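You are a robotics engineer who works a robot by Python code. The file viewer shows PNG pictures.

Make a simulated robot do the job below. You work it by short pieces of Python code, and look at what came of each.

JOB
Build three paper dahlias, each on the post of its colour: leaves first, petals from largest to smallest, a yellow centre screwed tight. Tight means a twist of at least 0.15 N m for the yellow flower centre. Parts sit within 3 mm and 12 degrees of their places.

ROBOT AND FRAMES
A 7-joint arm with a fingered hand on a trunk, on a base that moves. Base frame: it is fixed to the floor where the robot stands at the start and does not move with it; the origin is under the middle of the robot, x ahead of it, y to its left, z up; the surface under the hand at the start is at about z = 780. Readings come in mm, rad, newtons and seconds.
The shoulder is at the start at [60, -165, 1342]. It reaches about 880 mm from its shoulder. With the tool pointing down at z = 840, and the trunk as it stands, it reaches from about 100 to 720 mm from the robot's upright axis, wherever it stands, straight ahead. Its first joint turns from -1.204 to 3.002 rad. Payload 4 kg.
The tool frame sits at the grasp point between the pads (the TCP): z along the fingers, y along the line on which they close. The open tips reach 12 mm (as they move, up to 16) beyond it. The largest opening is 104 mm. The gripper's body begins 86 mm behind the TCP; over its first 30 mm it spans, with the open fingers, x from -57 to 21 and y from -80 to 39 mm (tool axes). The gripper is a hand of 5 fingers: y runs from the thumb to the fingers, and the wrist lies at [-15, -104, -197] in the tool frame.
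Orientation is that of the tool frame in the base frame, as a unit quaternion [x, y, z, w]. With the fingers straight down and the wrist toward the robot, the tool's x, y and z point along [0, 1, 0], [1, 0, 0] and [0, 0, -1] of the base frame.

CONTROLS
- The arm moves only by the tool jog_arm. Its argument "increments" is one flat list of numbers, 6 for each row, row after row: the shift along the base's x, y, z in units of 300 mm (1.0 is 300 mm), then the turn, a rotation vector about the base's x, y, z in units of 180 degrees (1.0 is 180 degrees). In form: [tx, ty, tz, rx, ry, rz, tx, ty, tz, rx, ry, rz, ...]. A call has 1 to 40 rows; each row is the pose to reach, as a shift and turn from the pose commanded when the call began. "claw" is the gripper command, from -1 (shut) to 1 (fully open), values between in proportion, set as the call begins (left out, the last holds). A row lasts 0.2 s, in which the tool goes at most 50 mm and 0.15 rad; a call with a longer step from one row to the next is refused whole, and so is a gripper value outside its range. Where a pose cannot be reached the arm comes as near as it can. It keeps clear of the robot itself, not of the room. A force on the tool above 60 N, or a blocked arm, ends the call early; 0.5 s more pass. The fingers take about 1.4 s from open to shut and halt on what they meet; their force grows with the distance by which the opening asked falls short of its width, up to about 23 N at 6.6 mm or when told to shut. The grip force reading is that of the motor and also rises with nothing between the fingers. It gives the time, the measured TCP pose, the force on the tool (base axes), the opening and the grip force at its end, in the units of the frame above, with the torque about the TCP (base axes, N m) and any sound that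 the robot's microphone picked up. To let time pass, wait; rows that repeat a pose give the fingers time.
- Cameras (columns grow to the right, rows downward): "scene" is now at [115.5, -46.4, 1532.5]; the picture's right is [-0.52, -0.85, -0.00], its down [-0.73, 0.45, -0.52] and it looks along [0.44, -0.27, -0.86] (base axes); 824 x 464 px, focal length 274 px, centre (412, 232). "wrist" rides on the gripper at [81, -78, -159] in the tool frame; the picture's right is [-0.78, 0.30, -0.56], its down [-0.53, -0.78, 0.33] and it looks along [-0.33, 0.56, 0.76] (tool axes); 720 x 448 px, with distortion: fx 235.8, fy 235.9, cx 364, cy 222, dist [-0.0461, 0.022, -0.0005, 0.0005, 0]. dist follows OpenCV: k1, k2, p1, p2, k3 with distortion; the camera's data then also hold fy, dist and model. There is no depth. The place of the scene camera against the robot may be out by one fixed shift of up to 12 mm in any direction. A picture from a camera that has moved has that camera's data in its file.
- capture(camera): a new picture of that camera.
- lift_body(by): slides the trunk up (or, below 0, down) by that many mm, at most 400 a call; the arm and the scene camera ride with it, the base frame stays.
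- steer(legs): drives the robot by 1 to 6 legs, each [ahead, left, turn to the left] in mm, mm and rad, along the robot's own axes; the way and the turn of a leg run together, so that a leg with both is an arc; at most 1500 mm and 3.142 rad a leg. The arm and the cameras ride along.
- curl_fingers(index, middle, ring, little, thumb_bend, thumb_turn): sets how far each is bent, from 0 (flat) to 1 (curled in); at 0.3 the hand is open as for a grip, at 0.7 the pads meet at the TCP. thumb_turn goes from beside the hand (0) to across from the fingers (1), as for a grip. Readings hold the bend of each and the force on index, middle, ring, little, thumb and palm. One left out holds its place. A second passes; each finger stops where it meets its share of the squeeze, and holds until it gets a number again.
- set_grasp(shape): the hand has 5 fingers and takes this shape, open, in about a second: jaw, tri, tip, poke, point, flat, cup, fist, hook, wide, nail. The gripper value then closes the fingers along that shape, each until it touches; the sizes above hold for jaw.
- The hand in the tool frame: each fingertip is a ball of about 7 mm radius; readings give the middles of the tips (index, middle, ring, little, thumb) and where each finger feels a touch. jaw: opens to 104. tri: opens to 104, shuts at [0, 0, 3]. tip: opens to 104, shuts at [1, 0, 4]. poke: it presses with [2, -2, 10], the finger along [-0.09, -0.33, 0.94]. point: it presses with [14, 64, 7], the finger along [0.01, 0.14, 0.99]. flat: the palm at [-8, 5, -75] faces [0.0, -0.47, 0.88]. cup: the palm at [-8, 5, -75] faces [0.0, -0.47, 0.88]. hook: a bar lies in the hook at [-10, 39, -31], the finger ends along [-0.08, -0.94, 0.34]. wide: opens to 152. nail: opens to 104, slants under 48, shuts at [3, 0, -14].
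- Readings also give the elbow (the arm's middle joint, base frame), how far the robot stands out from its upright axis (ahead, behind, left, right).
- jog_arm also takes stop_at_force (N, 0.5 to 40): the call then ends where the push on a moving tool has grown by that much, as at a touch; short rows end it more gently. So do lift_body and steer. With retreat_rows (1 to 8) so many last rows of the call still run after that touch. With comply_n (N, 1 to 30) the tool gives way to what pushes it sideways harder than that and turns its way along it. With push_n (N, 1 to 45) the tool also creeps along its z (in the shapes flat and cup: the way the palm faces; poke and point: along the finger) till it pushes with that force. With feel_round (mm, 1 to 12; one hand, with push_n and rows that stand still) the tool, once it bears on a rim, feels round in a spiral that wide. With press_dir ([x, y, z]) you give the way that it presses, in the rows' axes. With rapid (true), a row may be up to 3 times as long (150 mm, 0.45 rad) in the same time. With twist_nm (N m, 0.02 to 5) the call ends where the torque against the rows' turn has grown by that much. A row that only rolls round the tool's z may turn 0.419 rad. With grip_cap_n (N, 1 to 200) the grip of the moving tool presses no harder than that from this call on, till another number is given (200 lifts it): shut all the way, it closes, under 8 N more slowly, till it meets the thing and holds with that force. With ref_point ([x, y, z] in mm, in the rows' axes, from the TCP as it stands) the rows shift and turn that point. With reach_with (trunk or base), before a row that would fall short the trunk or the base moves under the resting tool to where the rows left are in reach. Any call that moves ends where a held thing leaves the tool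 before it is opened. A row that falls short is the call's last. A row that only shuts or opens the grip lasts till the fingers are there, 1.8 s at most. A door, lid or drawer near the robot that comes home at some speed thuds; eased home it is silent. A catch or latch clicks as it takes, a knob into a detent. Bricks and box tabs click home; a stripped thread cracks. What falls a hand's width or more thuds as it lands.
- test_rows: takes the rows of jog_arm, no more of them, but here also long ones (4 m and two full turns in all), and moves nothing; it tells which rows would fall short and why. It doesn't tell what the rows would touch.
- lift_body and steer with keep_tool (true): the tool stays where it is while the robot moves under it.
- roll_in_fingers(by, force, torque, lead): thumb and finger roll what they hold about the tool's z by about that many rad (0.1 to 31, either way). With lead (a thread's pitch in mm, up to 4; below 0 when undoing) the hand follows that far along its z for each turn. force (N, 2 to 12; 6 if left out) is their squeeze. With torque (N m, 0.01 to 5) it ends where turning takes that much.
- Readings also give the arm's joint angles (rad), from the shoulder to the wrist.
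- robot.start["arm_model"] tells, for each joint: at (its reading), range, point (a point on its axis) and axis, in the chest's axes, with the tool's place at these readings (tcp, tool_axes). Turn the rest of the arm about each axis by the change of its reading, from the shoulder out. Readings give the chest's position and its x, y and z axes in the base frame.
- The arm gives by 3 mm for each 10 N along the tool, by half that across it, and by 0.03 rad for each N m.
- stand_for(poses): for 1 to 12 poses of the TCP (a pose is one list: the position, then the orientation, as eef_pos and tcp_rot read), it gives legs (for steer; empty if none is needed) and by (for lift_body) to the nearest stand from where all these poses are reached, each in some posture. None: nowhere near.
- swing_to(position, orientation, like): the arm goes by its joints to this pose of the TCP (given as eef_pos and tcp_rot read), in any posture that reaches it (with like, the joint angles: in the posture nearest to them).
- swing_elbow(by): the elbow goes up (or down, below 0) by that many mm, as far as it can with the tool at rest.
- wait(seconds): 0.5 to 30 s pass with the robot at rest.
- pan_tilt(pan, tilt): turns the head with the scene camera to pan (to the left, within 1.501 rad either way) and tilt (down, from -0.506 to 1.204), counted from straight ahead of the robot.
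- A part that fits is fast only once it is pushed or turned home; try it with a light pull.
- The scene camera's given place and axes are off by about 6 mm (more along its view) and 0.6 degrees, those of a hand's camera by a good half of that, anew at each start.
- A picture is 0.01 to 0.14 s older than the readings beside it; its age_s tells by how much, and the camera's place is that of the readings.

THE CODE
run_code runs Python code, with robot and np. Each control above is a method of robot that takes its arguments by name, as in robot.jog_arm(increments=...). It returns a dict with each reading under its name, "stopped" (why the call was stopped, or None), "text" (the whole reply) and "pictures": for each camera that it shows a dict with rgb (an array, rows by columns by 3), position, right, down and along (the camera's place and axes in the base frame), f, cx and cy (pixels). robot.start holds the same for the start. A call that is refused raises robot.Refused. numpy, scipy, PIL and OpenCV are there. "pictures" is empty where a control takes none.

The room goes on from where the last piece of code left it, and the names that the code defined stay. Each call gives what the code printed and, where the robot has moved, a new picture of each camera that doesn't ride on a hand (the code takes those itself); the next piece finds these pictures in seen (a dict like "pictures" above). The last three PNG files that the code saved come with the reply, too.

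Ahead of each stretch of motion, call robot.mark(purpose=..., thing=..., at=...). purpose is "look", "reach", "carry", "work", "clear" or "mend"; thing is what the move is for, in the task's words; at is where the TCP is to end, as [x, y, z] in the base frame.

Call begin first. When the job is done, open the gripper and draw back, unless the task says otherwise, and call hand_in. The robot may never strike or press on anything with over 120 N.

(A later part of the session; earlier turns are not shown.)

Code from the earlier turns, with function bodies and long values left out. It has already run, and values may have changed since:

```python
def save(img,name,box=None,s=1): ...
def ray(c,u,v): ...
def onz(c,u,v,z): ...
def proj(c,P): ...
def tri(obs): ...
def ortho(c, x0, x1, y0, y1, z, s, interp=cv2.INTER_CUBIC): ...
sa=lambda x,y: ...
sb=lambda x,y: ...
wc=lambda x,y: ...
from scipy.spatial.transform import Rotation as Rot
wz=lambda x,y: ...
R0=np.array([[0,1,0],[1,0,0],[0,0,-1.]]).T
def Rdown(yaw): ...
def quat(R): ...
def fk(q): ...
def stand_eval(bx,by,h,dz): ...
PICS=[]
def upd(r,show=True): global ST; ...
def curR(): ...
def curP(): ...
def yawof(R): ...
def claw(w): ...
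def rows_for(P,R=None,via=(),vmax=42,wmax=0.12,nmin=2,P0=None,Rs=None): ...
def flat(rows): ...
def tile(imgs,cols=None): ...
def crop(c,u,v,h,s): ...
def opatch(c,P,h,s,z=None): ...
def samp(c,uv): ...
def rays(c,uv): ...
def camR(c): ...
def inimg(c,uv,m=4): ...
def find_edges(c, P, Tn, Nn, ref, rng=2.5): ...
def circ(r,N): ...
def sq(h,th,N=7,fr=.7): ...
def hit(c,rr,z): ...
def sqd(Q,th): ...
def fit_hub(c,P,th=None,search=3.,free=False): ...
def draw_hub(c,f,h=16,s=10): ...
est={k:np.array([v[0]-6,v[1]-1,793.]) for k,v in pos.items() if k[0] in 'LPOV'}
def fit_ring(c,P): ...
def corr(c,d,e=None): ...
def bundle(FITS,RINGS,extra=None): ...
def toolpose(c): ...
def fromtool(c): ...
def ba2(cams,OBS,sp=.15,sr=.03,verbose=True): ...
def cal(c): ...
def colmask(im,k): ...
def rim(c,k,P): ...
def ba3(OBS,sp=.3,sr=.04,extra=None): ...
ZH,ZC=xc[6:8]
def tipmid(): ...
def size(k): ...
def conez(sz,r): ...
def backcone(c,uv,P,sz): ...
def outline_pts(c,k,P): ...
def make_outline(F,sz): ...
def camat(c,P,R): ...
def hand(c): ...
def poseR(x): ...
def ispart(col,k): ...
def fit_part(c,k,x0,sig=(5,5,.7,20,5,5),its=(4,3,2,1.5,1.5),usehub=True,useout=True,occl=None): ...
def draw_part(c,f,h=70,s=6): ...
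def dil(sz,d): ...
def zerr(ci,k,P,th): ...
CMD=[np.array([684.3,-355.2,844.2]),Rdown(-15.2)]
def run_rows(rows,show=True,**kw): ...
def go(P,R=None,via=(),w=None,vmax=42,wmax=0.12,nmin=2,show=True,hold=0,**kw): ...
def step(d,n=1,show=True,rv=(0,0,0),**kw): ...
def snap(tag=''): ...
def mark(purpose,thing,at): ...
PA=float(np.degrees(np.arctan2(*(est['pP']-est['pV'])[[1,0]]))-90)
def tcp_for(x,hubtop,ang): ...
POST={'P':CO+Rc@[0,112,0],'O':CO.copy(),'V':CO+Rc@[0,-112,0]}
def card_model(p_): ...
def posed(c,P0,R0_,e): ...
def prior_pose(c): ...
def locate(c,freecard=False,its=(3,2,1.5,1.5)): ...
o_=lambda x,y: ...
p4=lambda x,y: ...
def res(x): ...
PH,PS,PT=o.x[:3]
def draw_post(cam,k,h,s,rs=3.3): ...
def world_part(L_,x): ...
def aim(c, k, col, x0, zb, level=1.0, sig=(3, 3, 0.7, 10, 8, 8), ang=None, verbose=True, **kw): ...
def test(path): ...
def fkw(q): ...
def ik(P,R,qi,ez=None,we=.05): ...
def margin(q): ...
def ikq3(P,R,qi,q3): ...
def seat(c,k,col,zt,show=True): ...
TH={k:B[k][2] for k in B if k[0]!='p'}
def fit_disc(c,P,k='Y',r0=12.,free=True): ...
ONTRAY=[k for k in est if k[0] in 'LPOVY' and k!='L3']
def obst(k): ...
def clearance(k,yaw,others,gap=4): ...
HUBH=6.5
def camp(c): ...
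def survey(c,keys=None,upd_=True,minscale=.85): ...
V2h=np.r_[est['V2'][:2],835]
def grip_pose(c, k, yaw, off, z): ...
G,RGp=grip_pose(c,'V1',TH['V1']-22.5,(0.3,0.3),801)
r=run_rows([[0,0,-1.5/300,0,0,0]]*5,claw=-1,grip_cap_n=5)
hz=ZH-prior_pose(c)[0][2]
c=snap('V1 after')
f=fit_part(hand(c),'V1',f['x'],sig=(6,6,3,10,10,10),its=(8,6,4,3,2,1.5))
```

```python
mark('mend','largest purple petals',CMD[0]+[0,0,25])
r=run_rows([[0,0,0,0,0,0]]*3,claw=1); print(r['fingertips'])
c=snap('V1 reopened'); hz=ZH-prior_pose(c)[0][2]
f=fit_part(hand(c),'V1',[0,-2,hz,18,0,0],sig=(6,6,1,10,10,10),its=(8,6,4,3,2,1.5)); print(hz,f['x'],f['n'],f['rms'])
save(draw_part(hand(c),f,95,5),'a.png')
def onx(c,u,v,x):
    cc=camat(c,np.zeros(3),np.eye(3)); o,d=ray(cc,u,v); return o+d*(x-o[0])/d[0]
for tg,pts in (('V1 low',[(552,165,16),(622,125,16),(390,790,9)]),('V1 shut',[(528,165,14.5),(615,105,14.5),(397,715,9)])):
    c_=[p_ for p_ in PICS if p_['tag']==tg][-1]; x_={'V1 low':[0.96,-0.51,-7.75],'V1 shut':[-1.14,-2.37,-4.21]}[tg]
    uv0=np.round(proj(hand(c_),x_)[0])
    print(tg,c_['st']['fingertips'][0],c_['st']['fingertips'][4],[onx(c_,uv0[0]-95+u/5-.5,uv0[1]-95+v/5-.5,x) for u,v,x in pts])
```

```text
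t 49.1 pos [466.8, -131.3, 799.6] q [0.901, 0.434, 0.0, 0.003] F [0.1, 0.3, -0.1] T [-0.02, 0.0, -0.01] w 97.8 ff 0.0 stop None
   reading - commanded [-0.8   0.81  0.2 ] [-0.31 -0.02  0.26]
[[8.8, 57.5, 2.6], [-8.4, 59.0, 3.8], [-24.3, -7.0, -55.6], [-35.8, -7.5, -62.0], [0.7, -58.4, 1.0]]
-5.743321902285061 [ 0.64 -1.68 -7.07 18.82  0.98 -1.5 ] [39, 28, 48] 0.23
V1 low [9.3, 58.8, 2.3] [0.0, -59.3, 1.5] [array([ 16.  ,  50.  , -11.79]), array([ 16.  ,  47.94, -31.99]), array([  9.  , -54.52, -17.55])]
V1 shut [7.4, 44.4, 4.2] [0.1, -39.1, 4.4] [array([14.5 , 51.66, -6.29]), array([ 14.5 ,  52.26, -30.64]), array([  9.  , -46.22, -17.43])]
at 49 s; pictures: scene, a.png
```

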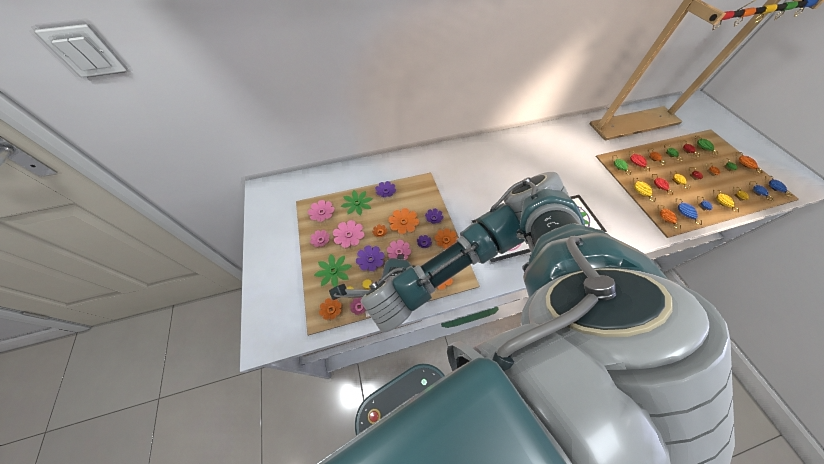

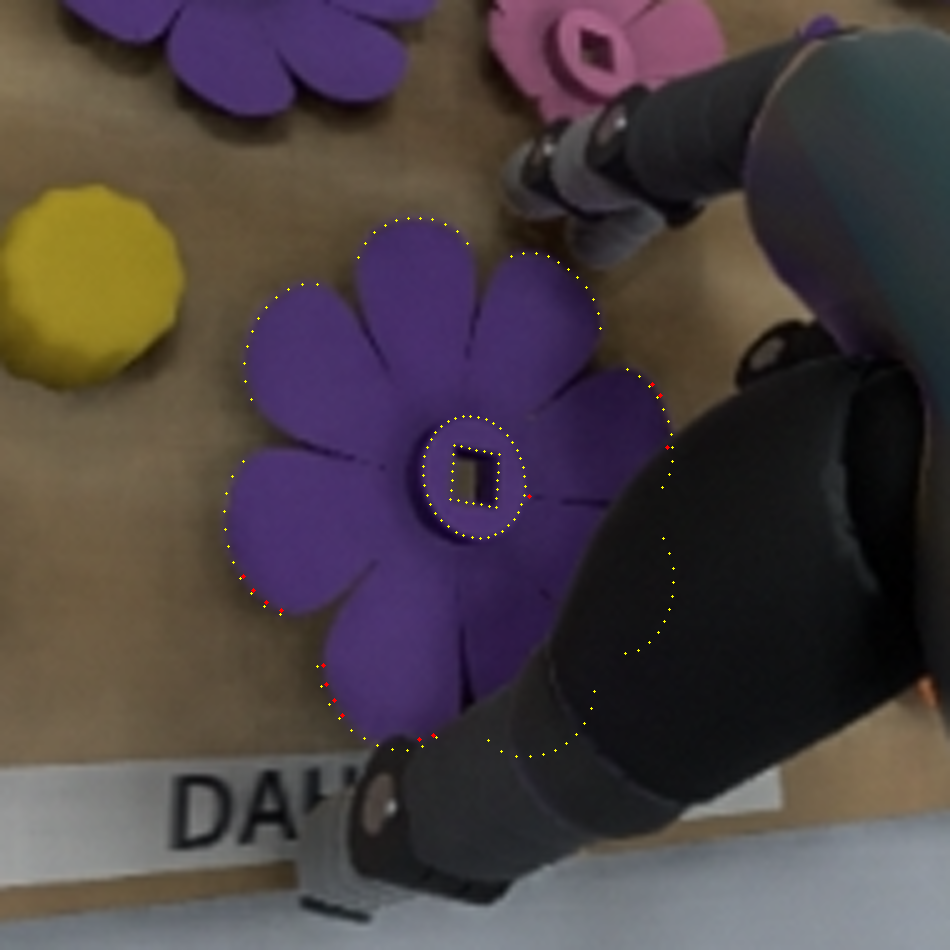

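```python
def Rhand(yaw,tilt=0): return Rot.from_euler('ZX',[yaw,tilt],degrees=True).as_matrix()
def pose_for(c,target,xh,yaw,tilt=0):
    Rh=Rhand(yaw,tilt); P=np.array(target)-Rh@np.array(xh,float); R=Rh@R0
    if c is None: return P,R
    Pp,Rp=prior_pose(c); return c['cmd'][0]+P-Pp, R@Rp.T@c['cmd'][1]
sv=survey(c,['V1'])
XH=np.array([-1.2,.8,10.5]); yw=TH['V1']-22.5
G,RGp=pose_for(c,est['V1'],XH,yw,8); print(G)
mark('reach','largest purple petals, by the hub',G)
r=go(G+[0,0,38],RGp,[CMD[0]+[0,0,12]],vmax=14,wmax=.06)
r=upd(robot.set_grasp(shape='nail'))
r=run_rows([[0,0,0,0,0,0]],claw=claw(30)); print(r['fingertips'])
c=snap('V1 nail hover'); sv=survey(c,['V1']); save(crop(c,360,270,95,5),'a.png')
```

```text
V1 [ 466.51 -132.62] moved [-0.83 -0.91] th -20.0 -16.2 [39, 28, 45] 0.24
[ 468.24 -133.34  783.15]
t 50.3 pos [467.8, -132.9, 821.5] q [0.914, 0.401, 0.062, -0.029] F [0.1, 0.0, 0.1] T [-0.03, 0.02, 0.03] w 97.8 ff 0.1 stop None
   reading - commanded [-0.44  0.44  0.35] [-0.15  0.23 -0.03]
t 51.2 pos [467.3, -132.9, 821.3] q [0.913, 0.403, 0.061, -0.029] F [-0.3, -0.4, -0.6] T [0.0, 0.04, 0.03] w 93.9 ff 0.1 stop None
t 53.2 pos [467.4, -132.9, 821.3] q [0.913, 0.403, 0.061, -0.029] F [-0.2, 0.9, -0.1] T [0.01, 0.02, -0.02] w 29.8 ff 0.1 stop None
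   reading - commanded [-0.84  0.44  0.15] [-0.21  0.32  0.22]
[[1.6, 20.6, -14.3], [-8.8, -3.4, -47.9], [-24.3, -7.0, -55.6], [-35.8, -7.5, -62.0], [1.5, -23.1, -16.4]]
V1 [ 466.96 -132.82] moved [ 0.45 -0.2 ] th -19.6 -20.0 [31, 25, 54] 0.22
at 53 s; pictures: scene, a.png
```

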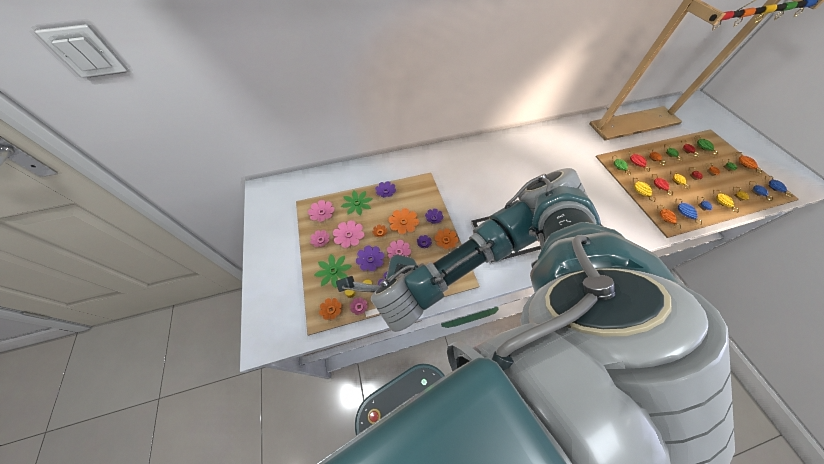

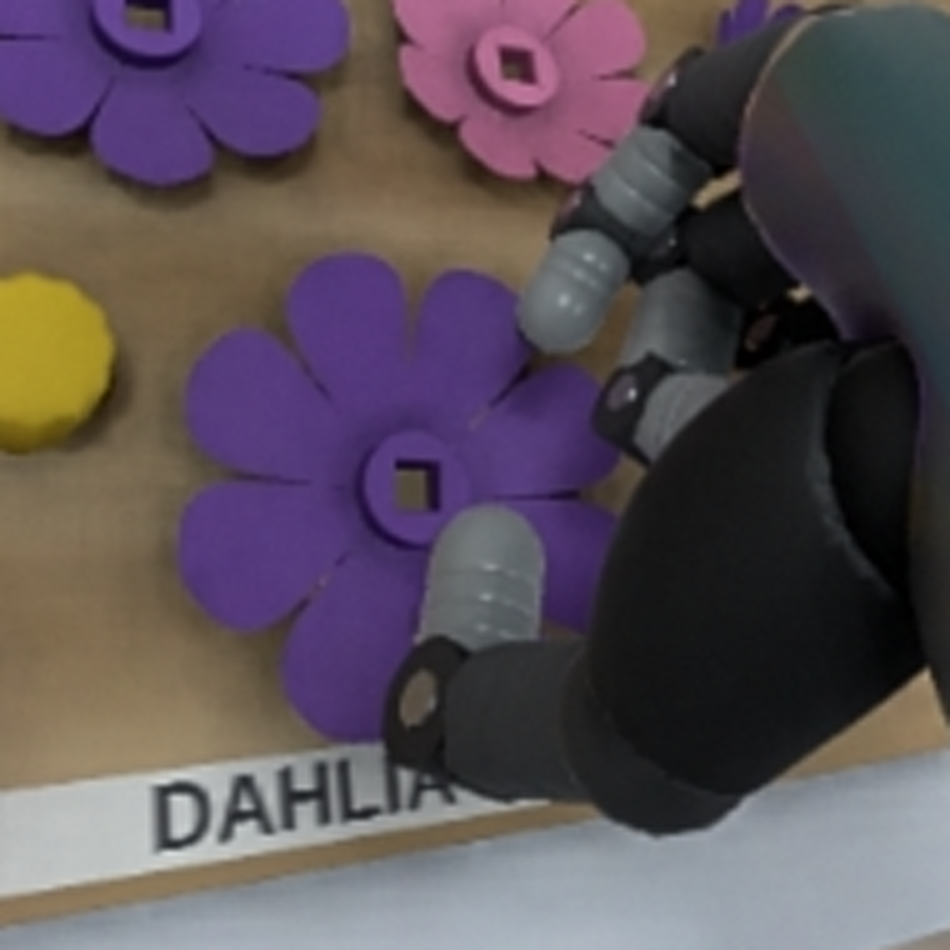

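```python
def descend(G,RG_,slow=5.,over=1.5,fast=4.5,slowv=1.4,lat=.45,**kw):
    d=G-CMD[0]; rv=Rot.from_matrix(RG_@CMD[1].T).as_rotvec()/np.pi; D=-d[2]
    n1=max(1,int(np.ceil((D-slow)/fast))); zs=np.r_[np.linspace(0,D-slow,n1+1)[1:],np.linspace(D-slow,D+over,int(np.ceil((slow+over)/slowv))+1)[1:]]
    s=np.clip(zs/(D*lat),0,1); s=s*s*(3-2*s)
    return run_rows(np.c_[s*d[0]/300,s*d[1]/300,-zs/300,np.outer(s,rv)],**kw)
G,RGp=pose_for(c,est['V1'],XH,TH['V1']-22.5,8)
r=descend(G,RGp,slow=3,over=2.5,stop_at_force=1.5); print(G,r['finger forces'],r['fingertips'])
c=snap('V1 nail low')
def xh_of(c,k):
    Pp,Rp=prior_pose(c); Rh=Rp@R0.T; Rl=Rh.T@Rot.from_euler('z',TH[k],degrees=True).as_matrix()
    yaw=np.degrees(np.arctan2(Rl[1,0],Rl[0,0])); tv=np.degrees(Rot.from_matrix(Rl@Rot.from_euler('z',-yaw,degrees=True).as_matrix()).as_rotvec())
    return np.r_[Rh.T@(est[k]-Pp),yaw+tv[2],tv[:2]]
x0=xh_of(c,'V1'); f=fit_part(hand(c),'V1',x0,sig=(3,3,.7,5,4,4)); print(x0,f['x'],f['n'],f['rms'])
save(draw_part(hand(c),f,75,6),'a.png')
```

```text
t 56.1 pos [468.4, -133.0, 784.7] q [0.911, 0.407, 0.063, -0.026] F [0.0, 0.6, 0.1] T [0.0, 0.0, 0.02] w 29.3 ff 0.1 stop stopped in row 12: the force on the tool changed by as much as was asked; the commanded pose now lies on the row's line, as far along as the tool got
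   reading - commanded [-0.32  0.35 -0.01] [-0.4   0.12  0.36]
[ 468.72 -133.35  783.17] [0.1, 0.0, 0.0, 0.0, 0.2, 0.0] [[2.3, 22.8, -13.9], [-9.3, -3.5, -46.8], [-25.4, -7.5, -54.4], [-36.3, -8.2, -61.2], [1.8, -22.6, -15.7]]
[-1.41  0.46  9.08 22.42 -8.    0.15] [-1.86  0.26  8.91 23.25 -5.95 -0.76] [39, 25, 36] 0.18
at 56 s; pictures: scene, a.png
```

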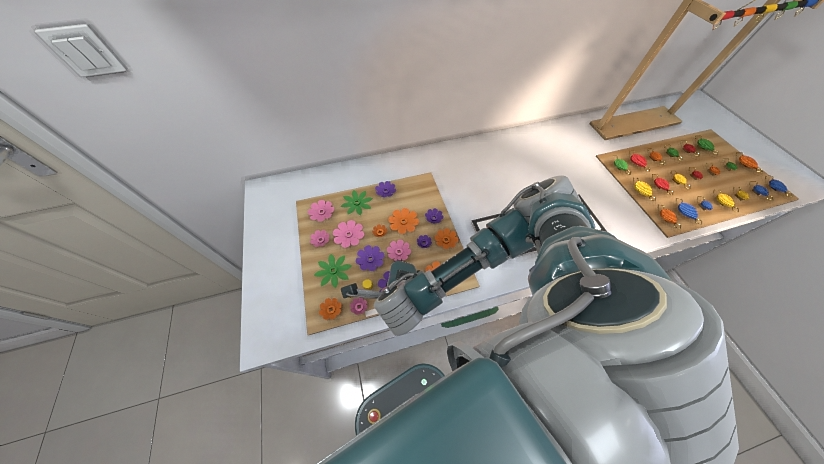

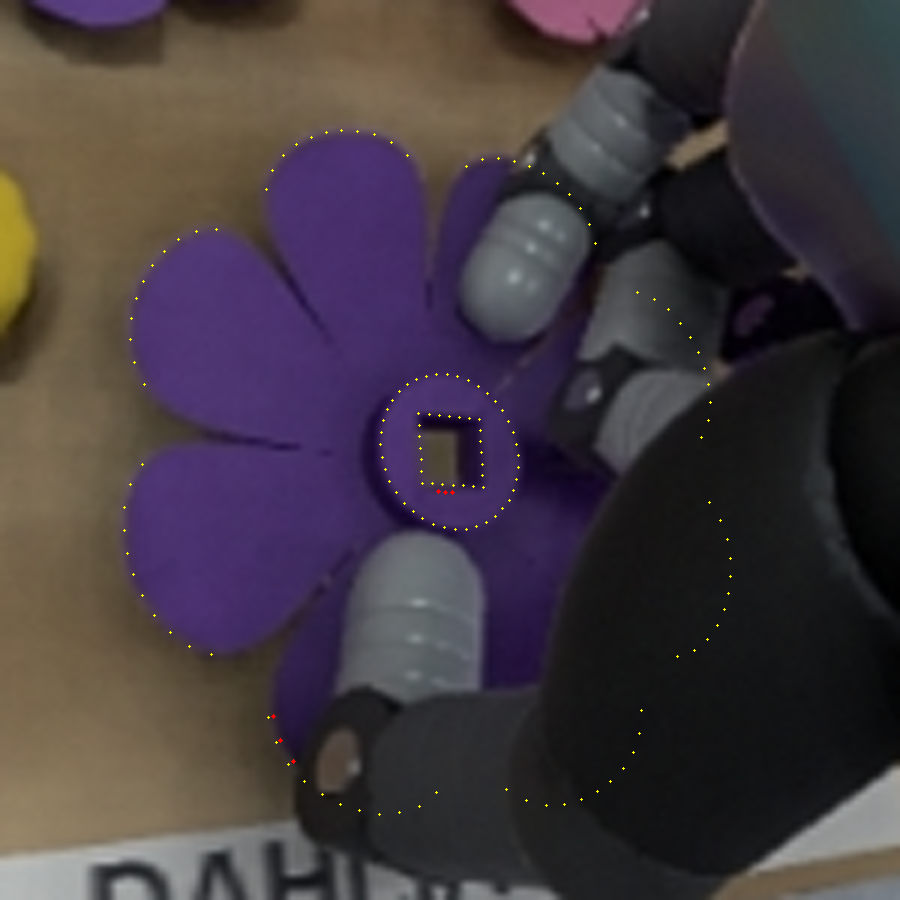

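```python
r=run_rows([[0,0,-z/300,0,0,0] for z in (.4,.8,1.2,1.4,1.4,1.4)],claw=-1,grip_cap_n=6); print(r['finger forces'],r['fingertips'],r.get('touch'))
c=snap('V1 nail shut')
x0=xh_of(c,'V1'); f=fit_part(hand(c),'V1',x0,sig=(3,3,.7,5,4,4)); print(x0,f['x'],f['n'],f['rms'])
save(draw_part(hand(c),f,75,6),'a.png')
```

```text
t 57.8 pos [468.5, -133.0, 784.0] q [0.911, 0.407, 0.063, -0.026] F [0.4, -0.4, 1.8] T [-0.02, -0.01, -0.04] w 14.5 ff 5.9 stop None
   reading - commanded [-0.22  0.35  0.69] [-0.4   0.12  0.36]
[6.8, 0.1, 0.0, 0.0, 6.0, 0.0] [[3.4, 13.1, -12.9], [-8.3, -3.8, -53.1], [-25.7, -6.8, -61.1], [-36.3, -7.0, -67.0], [1.6, -16.8, -13.7]] [[0.8, 8.8, -8.5], None, None, None, [-1.1, -12.2, -6.7]]
[-1.44  0.57 10.12 22.42 -8.    0.15] [-2.06  0.73  9.86 22.9  -6.31  0.26] [30, 23, 41] 0.23
at 58 s; pictures: scene, a.png
```

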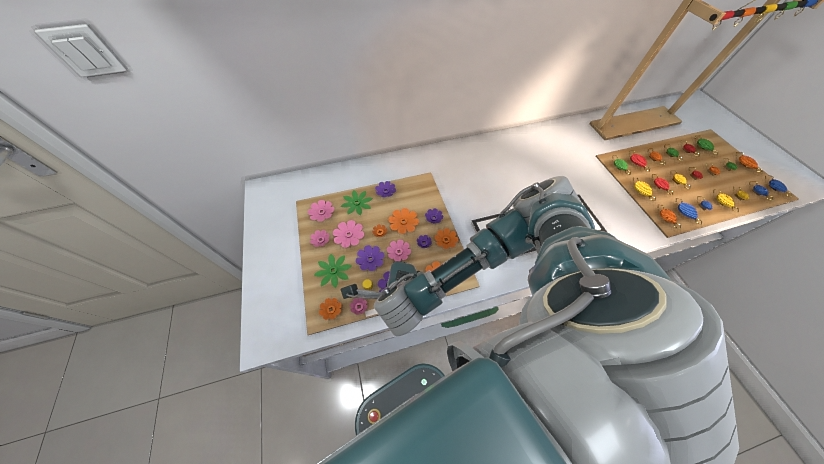

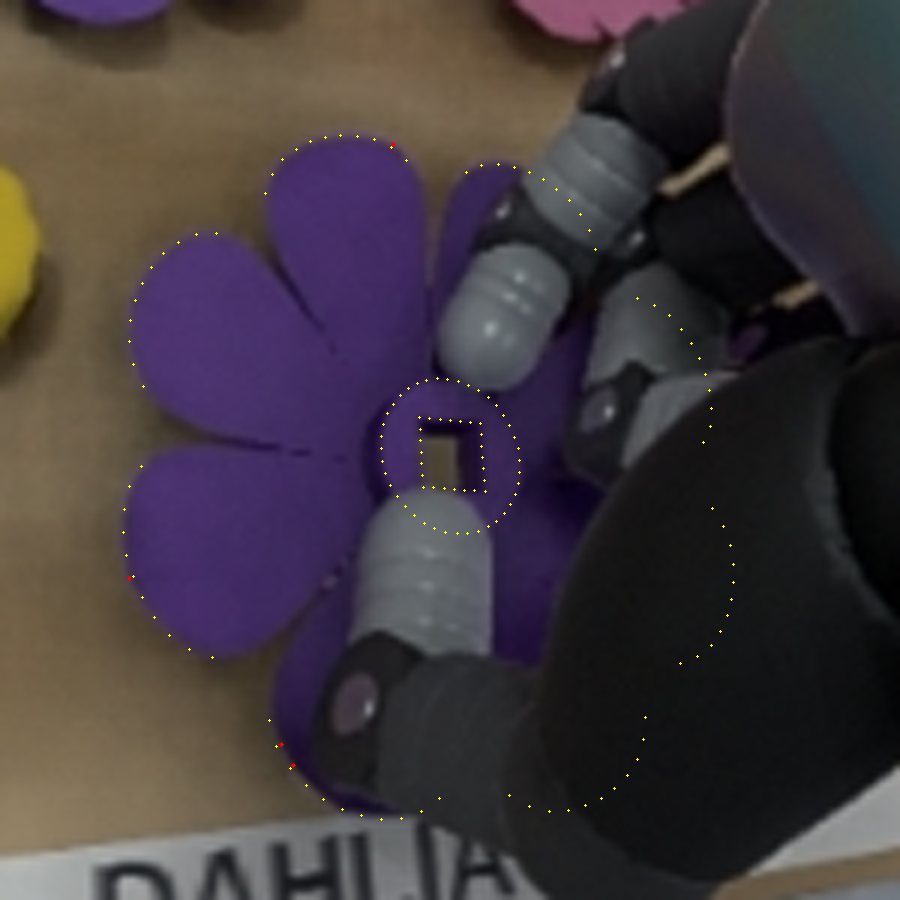

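```python
mark('carry','largest purple petals to the purple post',POST['V']+[0,0,3])
r=run_rows([[0,0,z/300,0,0,0] for z in (4,12,24,36,42)]); print(r['finger forces'],r.get('touch'))
c=snap('V1 lifted'); f=fit_part(hand(c),'V1',f['x'],sig=(3,3,1,5,8,8)); print(f['x'],f['n'],f['rms'])
save(draw_part(hand(c),f,75,6),'a.png')
def place_yaw(x,want):
    # part angle (a multiple of 90 from the post's) that gives a hand yaw nearest to 'want'
    return PA+90*round((want+x[3]-PA)/90)
def carry_path(T,zc=72):
    # rise to the carrying height well before the posts
    P0=CMD[0]; d=T-P0; L=np.linalg.norm(d[:2]); zt=T[2]+14
    return [np.r_[(P0+d*min(.35,120/L))[:2],max(P0[2],zt-6)],np.r_[(T-d*min(.3,70/L))[:2],zt]]
T,RT=tcp_for(f['x'],POST['V']+[0,0,PT+7+HUBH],place_yaw(f['x'],-45)); via=carry_path(T); print(T,yawof(RT),via)
print(test([(via[0],CMD[1]),(T,RT),(T-[0,0,55],RT),(T+[0,0,15],RT),(V2h,Rdown(-45))]))
```

```text
t 59.2 pos [469.4, -132.8, 825.7] q [0.911, 0.407, 0.063, -0.026] F [0.1, -0.1, 0.0] T [0.03, -0.03, -0.01] w 13.9 ff 3.1 stop None
   reading - commanded [0.68 0.55 0.39] [-0.4   0.12  0.36]
[4.9, 0.0, 0.1, 0.0, 5.0, 0.0] [[0.1, 8.9, -8.1], None, None, None, [-0.4, -11.8, -6.5]]
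[-2.11  0.53  9.42 22.26 -6.57 -0.01] [30, 22, 39] 0.21
[ 383.73 -698.47  851.2 ] -37.224181644181925 [array([ 450.87, -252.01,  859.2 ]), array([ 394.14, -629.25,  865.2 ])]
(20, 'every row is in reach')
at 59 s; pictures: scene, a.png
```

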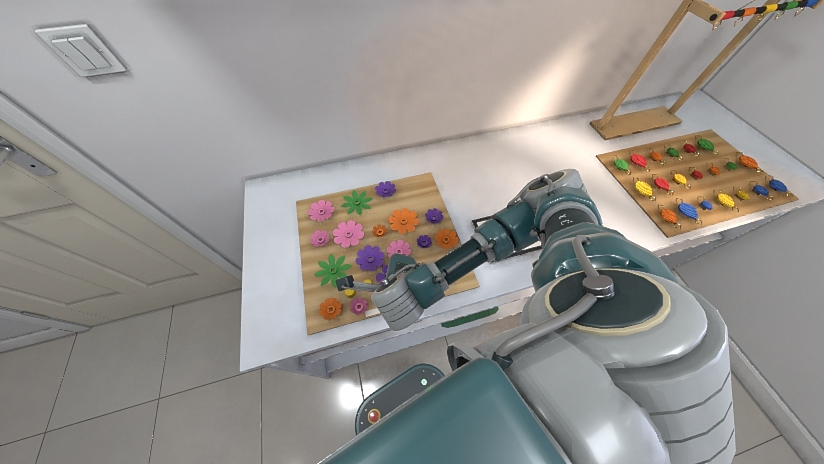

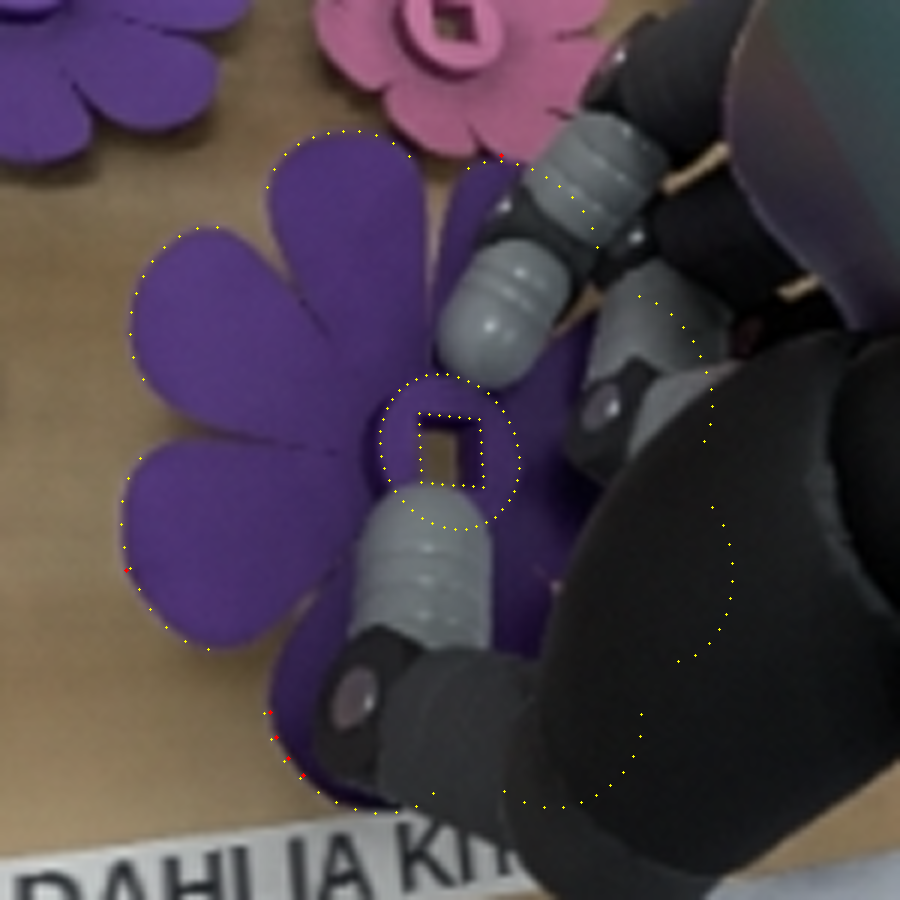

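```python
r=go(T,RT,via); print(r['joint angles'],r['elbow'],r['finger forces'])
c=snap('V1 over pV'); T,RT,f,L_,d=aim(c,'V1','V',f['x'],PS+1,level=1); print(T-CMD[0])
save(tile([draw_part(hand(c),f),draw_post(L_['cam'],'V',40,10)]),'a.png')
```

```text
t 64.3 pos [383.5, -697.7, 849.8] q [0.893, 0.447, 0.049, -0.026] F [0.9, -0.1, 0.3] T [0.0, 0.02, 0.01] w 14.9 ff 3.2 stop None
   reading - commanded [-0.23  0.77 -1.4 ] [-0.09  0.24  0.41]
[1.381, 1.782, -2.292, 1.271, -0.213, 0.157, 2.213] [122.0, -500.4, 1281.3] [4.3, 0.1, 0.0, 0.0, 4.6, 0.1]
in hand [-2.29  0.9   9.45 23.6  -8.45 -0.03] [24, 17, 37] 0.23 card [95, 86, 31, 70] 0.107 [-0.89 -0.8   0.25 -0.01  0.05  0.08] 
 underside-post [-1.05 -0.19 59.3 ] turn 1.6 tilt [1.28 1.56]
[  1.09   0.21 -18.73]
at 64 s; pictures: scene, a.png
```

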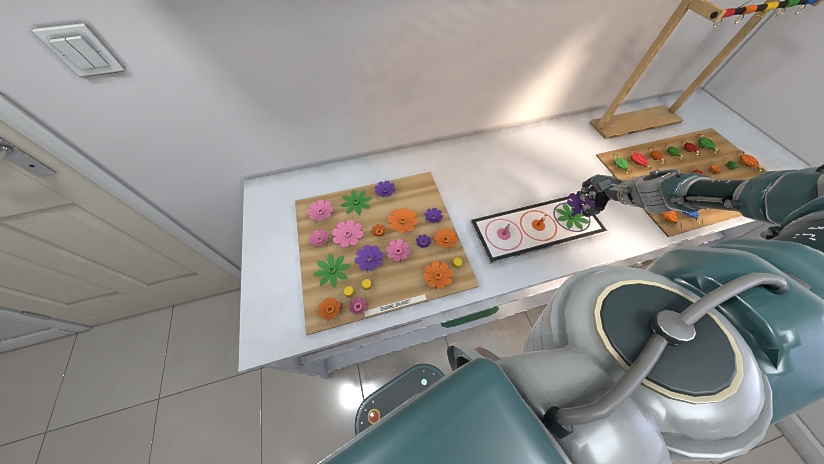

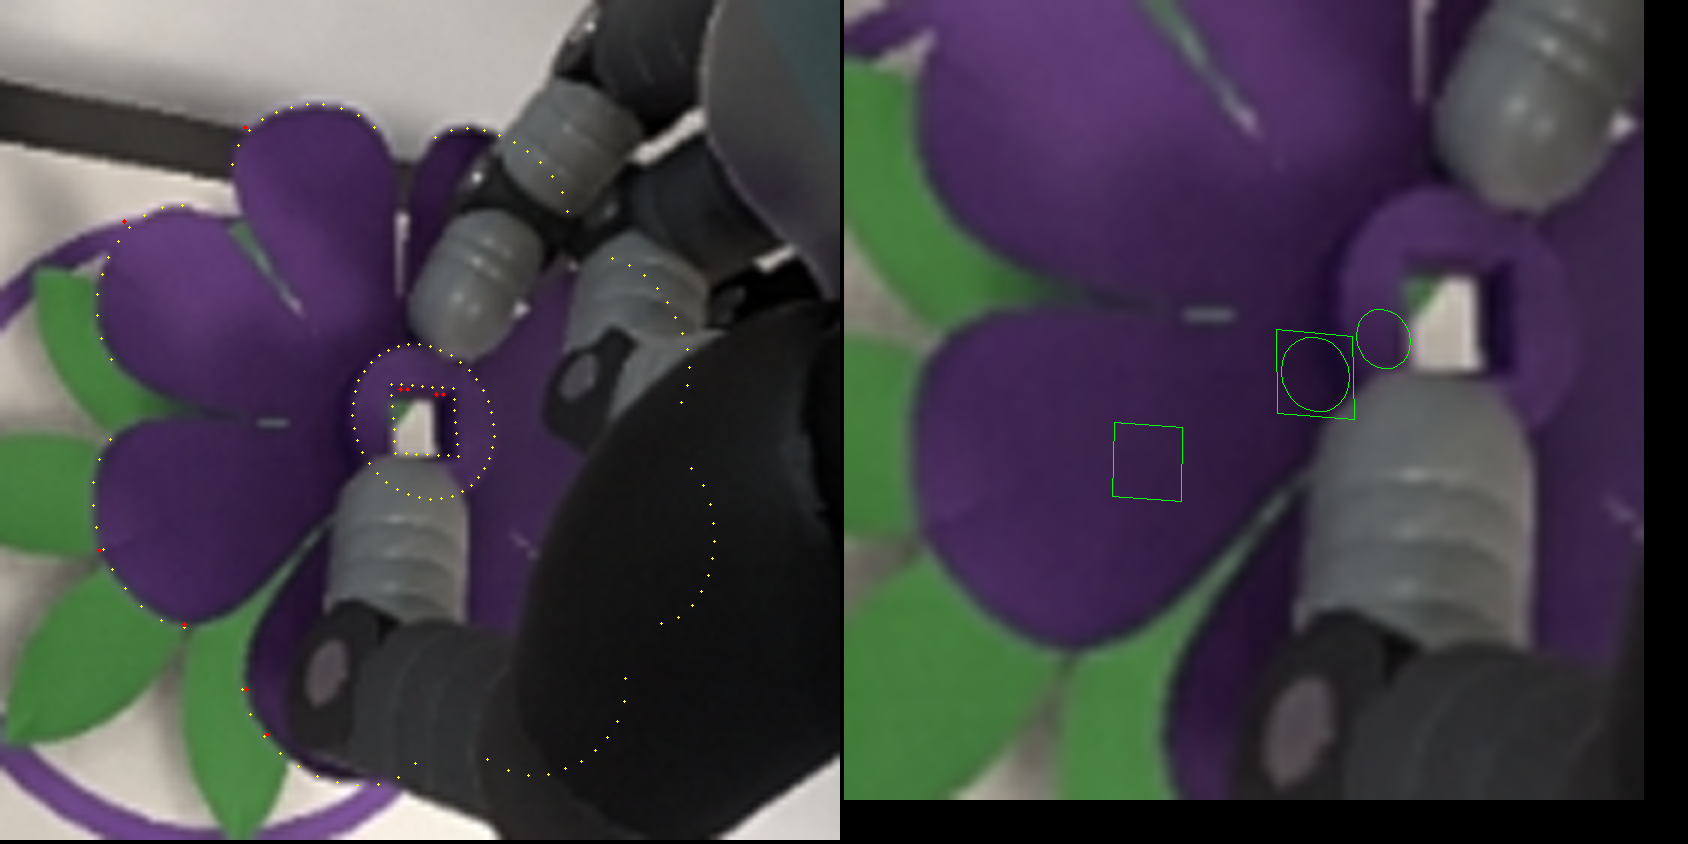

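```python
def insert(c,k,col,x0,zseat,force=2.5,over=.3,level=1,**kw):
    T,RT,f,L_,d=aim(c,k,col,x0,zseat,level=level,verbose=False,**kw)
    dd=T-CMD[0]; rv=Rot.from_matrix(RT@CMD[1].T).as_rotvec()/np.pi; h=d[2]
    # heights of the underside, row by row: slow past the shoulder and at the seat
    zs=[h-(h-PT+2)*s for s in (.15,.5,1)]
    z=zs[-1]
    while z>zseat-over+1e-6:
        v=2.2 if (PS-2<z<PS+5.5 or z<zseat+5) else 4.6
        z=max(z-v,zseat-over); zs.append(z)
    s=np.r_[.6,1,np.ones(len(zs)-2)]
    rows=np.c_[s*dd[0]/300,s*dd[1]/300,(np.array(zs)-zseat+dd[2])/300,np.outer(s,rv)]
    z0=CMD[0][2]; r=run_rows(rows,stop_at_force=force); print('underside now about',round(h+CMD[0][2]-z0,1),'seat',zseat, r['joint angles'])
    return r
r=insert(c,'V1','V',f['x'],6.5)
c=snap('V1 inserted'); T,RT,f2,L_,d=aim(c,'V1','V',f['x'],6.5,level=0)
save(tile([draw_part(hand(c),f2),draw_post(L_['cam'],'V',40,10)]),'a.png')
```

```text
t 67.5 pos [384.9, -697.5, 798.8] q [0.899, 0.432, 0.065, -0.03] F [0.3, -0.6, 0.8] T [0.02, -0.03, 0.02] w 15.0 ff 3.1 stop None
   reading - commanded [0.08 0.76 0.69] [-0.35  0.2   0.18]
underside now about 6.2 seat 6.5 [1.278, 1.55, -2.562, 1.114, 1.18, 0.325, 1.152]
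in hand [-2.23  1.13  9.37 24.18 -7.   -0.22] [13, 11, 37] 0.27 card [87, 76, 23, 67] 0.102 [-0.96 -0.56  0.33 -0.04 -0.07  0.03] 
 underside-post [0.39 0.51 7.27] turn 0.4 tilt [-1.19 -0.87]
at 68 s; pictures: scene, a.png
```

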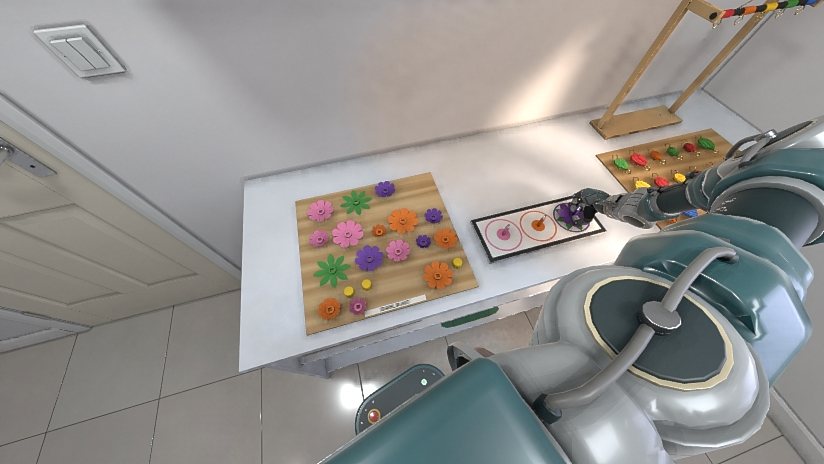

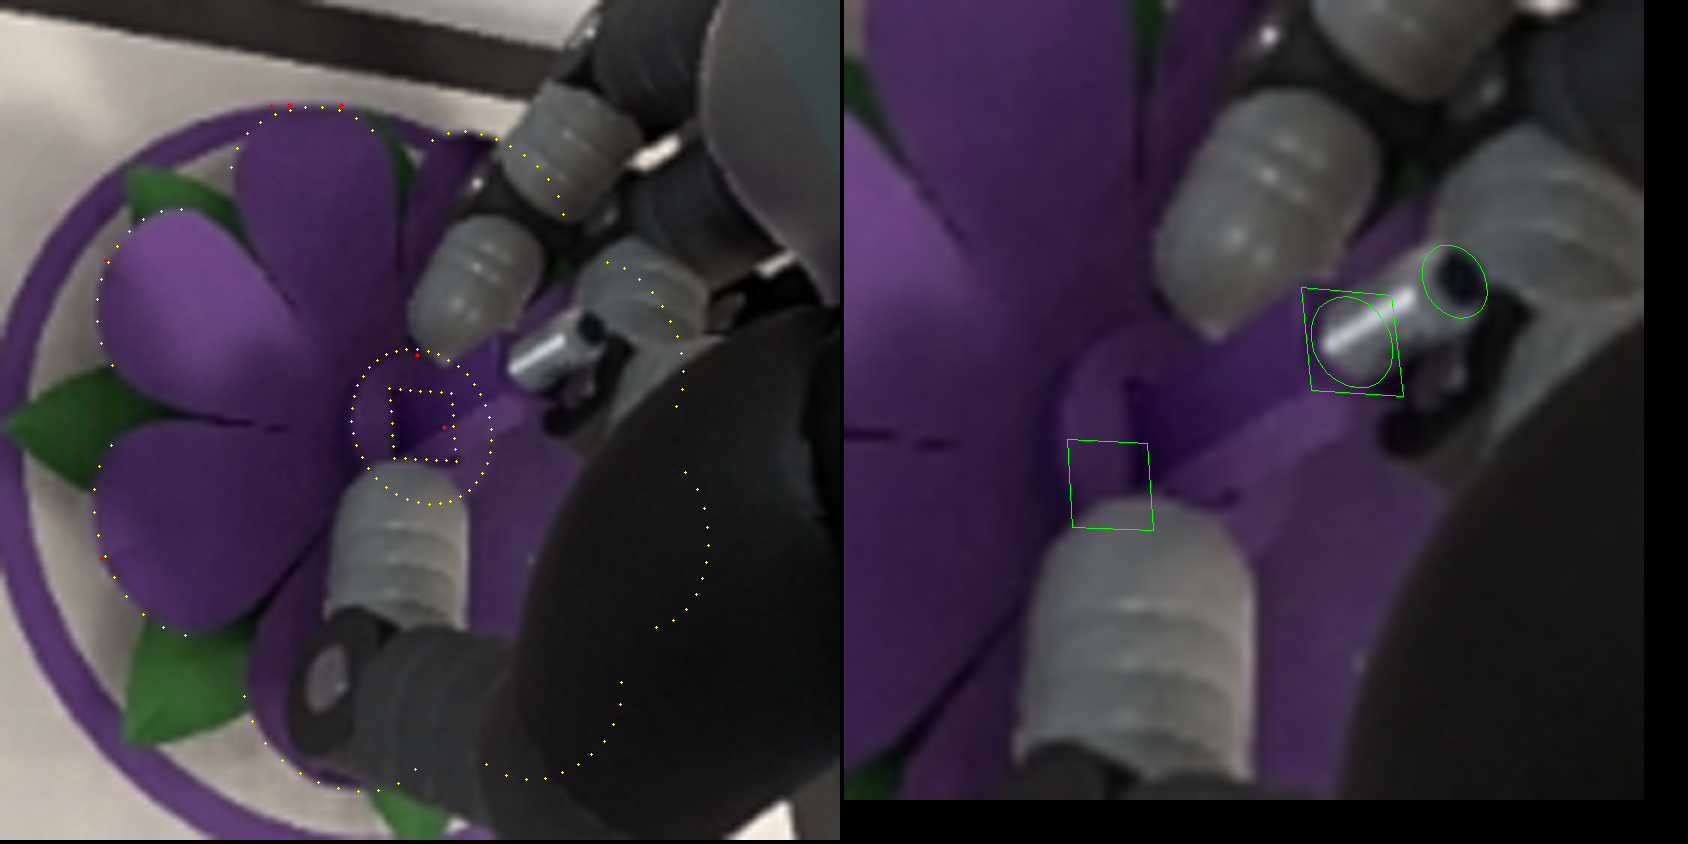

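```python
ONTRAY.remove('V1')
def release(wopen,thing,up,hold=3):
    mark('clear',thing,CMD[0]+[0,0,up])
    r=run_rows([[0]*6],claw=claw(wopen),grip_cap_n=200); print(r['finger forces'])
    if max(r['finger forces'])>.8: print('still touching'); return r
    zs=[2,8]; 
    while zs[-1]<up: zs.append(min(up,zs[-1]+(18 if up-zs[-1]>24 else 9)))
    return run_rows([[0,0,z/300,0,0,0] for z in zs])
r=release(30,'largest purple petals',62); print(r['joint angles'])
c=snap('V1 placed'); f,L_=seat(c,'V1','V',13); save(draw_part(L_['cam'],f,75,6),'a.png')
yw=TH['V2']-45; H=np.r_[est['V2'][:2],835]
for via in ([CMD[0]+[20,80,18],[500,-300,875]],[[470,-610,885],[560,-400,880]]):
    rows=rows_for(H,Rdown(yw),via,P0=CMD[0],Rs=CMD[1]); print(len(rows),robot.test_rows(increments=flat(rows))['text'].split('\n')[0])
```

```text
t 69.0 pos [384.7, -697.6, 798.8] q [0.899, 0.432, 0.065, -0.03] F [-0.2, 0.7, 1.8] T [-0.02, 0.08, 0.02] w 30.7 ff 18.5 stop None
   reading - commanded [-0.12  0.66  0.69] [-0.35  0.2   0.18]
[1.2, 0.1, 0.1, 0.0, 1.3, 0.0]
still touching
[1.278, 1.548, -2.564, 1.112, 1.176, 0.325, 1.157]
seat V1 [-0.79  1.26 15.12 -0.15  1.91 -3.27] [25, 17, 28] 0.27
22 would fall short: row 10, 11, 12, 13, 14, 15, 16, 17, 18, 19, 20, 21, 22 (row 10: joint 1, 5 at its end (1 is at the shoulder); short by 26.0 mm and 0.017 rad; another posture of the arm reaches the last pose; with reach_with the robot looks for a place from which the rows are in reach)
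25 every row is in reach
at 70 s; pictures: scene, a.png
```

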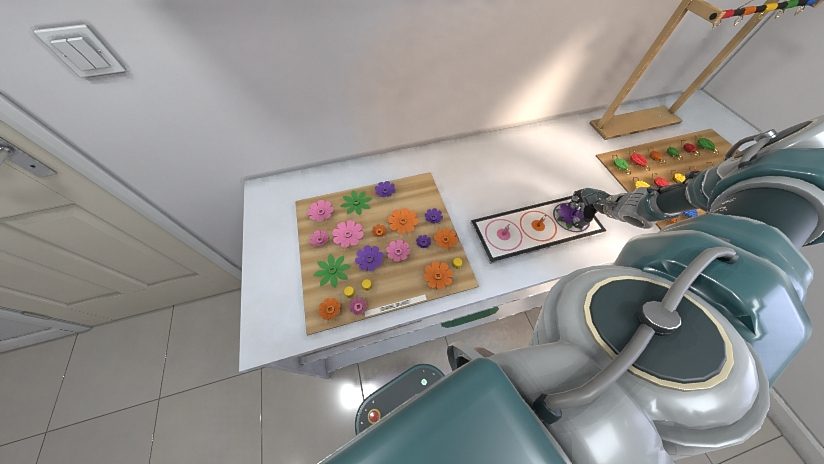

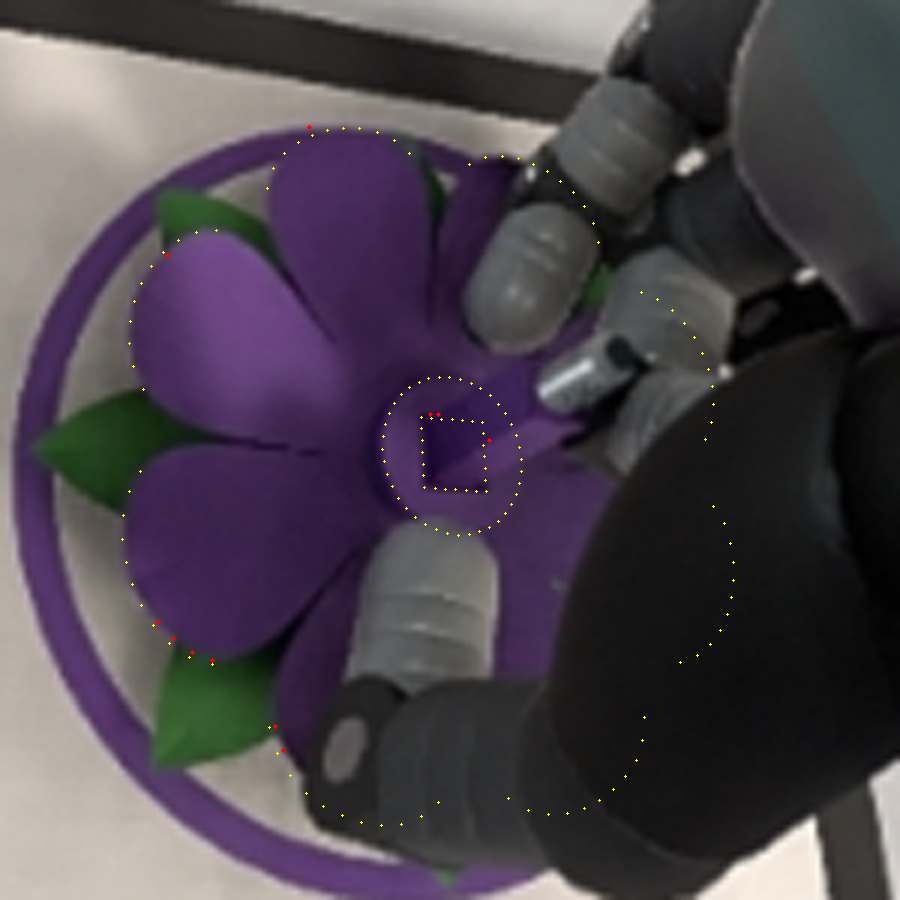

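```python
def rise(up):
    zs=[2,8]
    while zs[-1]<up: zs.append(min(up,zs[-1]+(18 if up-zs[-1]>24 else 9)))
    return run_rows([[0,0,z/300,0,0,0] for z in zs])
r=rise(62); print(r['joint angles'])
c=snap('V1 placed'); f,L_=seat(c,'V1','V',13); save(draw_part(L_['cam'],f,75,6),'a.png')
for via in ([CMD[0]+[20,80,18],[500,-300,875]],[[450,-610,880],[540,-380,875]],[[470,-610,885],[560,-400,880]]):
    rows=rows_for(H,Rdown(yw),via,P0=CMD[0],Rs=CMD[1]); print(len(rows),robot.test_rows(increments=flat(rows))['text'].split('\n')[0])
```

```text
t 72.3 pos [384.1, -696.9, 859.2] q [0.898, 0.433, 0.068, -0.031] F [-0.1, -0.1, -1.4] T [0.01, 0.0, 0.0] w 30.7 ff 0.1 stop None
   reading - commanded [-0.72  1.36 -0.91] [-0.1  -0.08  0.33]
[0.967, 1.742, -2.011, 1.272, 0.499, 0.19, 1.662]
seat V1 [-0.3   0.47 14.43 -1.58 -0.03 -0.44] [20, 17, 61] 0.3
22 every row is in reach
22 every row is in reach
23 every row is in reach
at 72 s; pictures: scene, a.png
```

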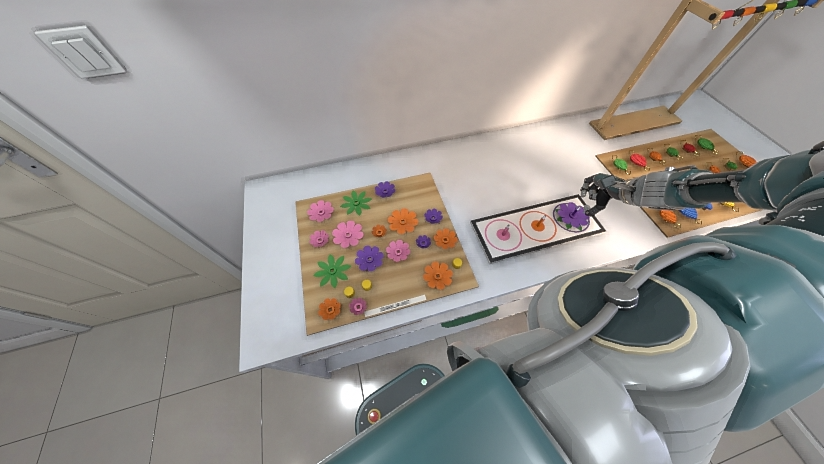

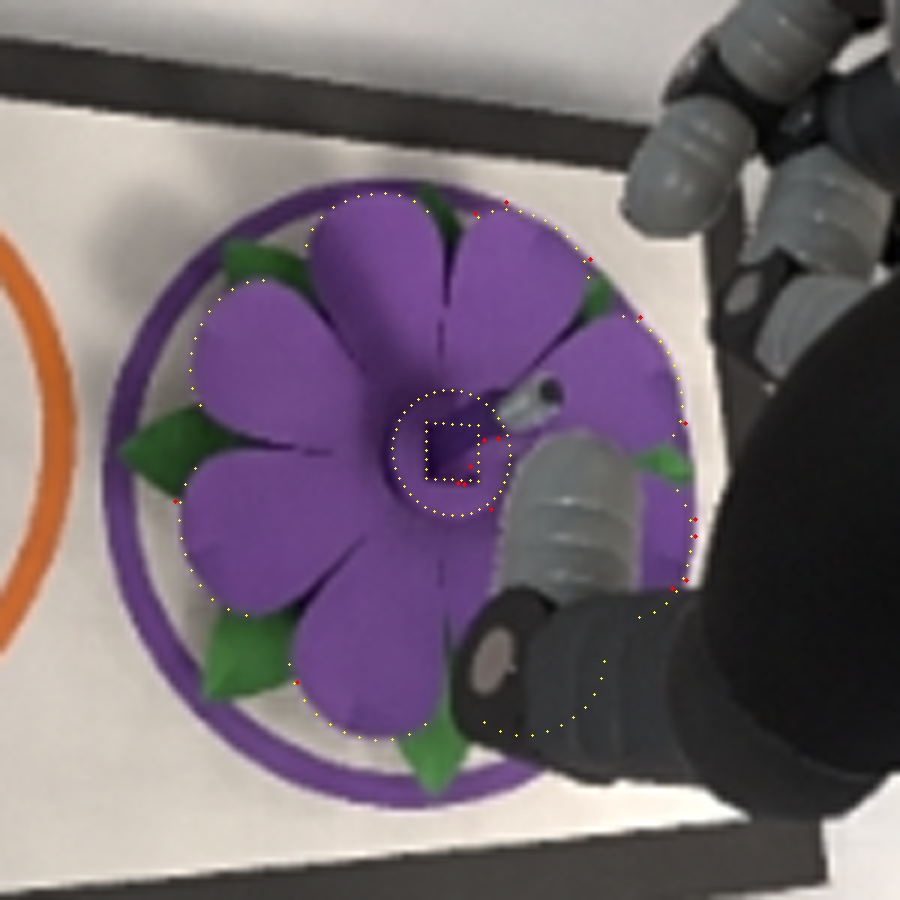

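```python
mark('reach','second purple petals',H-[0,0,34])
r=go(H,Rdown(yw),[CMD[0]+[20,80,18],[500,-300,875]]); print(r['joint angles'],r['elbow'])
r=upd(robot.set_grasp(shape='tri')); print(r['fingertips'],r['bend'])
c=snap('over V2'); sv=survey(c); save(c['rgb'],'a.png',None,2)
```

```text
t 77.3 pos [570.5, -110.6, 835.9] q [0.964, 0.266, -0.002, 0.002] F [-0.5, 0.5, 0.0] T [-0.01, -0.03, -0.04] w 30.7 ff 0.0 stop None
   reading - commanded [0.43 0.67 0.9 ] [-0.28  0.16  0.59]
[1.182, 0.515, -1.901, 1.845, 0.707, -1.735, 2.559] [461.1, -314.2, 1162.0]
t 78.2 pos [570.4, -110.9, 835.4] q [0.965, 0.261, -0.004, 0.0] F [-0.3, 0.0, 0.7] T [-0.03, -0.02, -0.01] w 94.0 ff 0.1 stop None
[[8.1, 58.2, 3.3], [-8.3, 51.5, 3.9], [-25.7, -7.1, -54.9], [-36.2, -7.8, -60.9], [2.4, -57.8, 2.5]] [0.31, 0.36, 0.95, 0.96, 0.33, 0.97]
L1 [591.2  -10.73] moved [ 1.06 -1.34] th -15.2 -15.0 [40, 28, 131] 0.23
P1 [673.78 -93.52] moved [3.11 0.78] th -14.8 -17.4 [40, 28, 85] 0.31
P4 [697.69 -16.37] moved [ 1.56 -1.59] th -3.2 -3.3 [40, 28, 88] 0.17
V2 [ 570.28 -112.74] moved [ 0.21 -1.47] th -14.8 -14.7 [40, 28, 80] 0.25
at 78 s; pictures: scene, a.png
```

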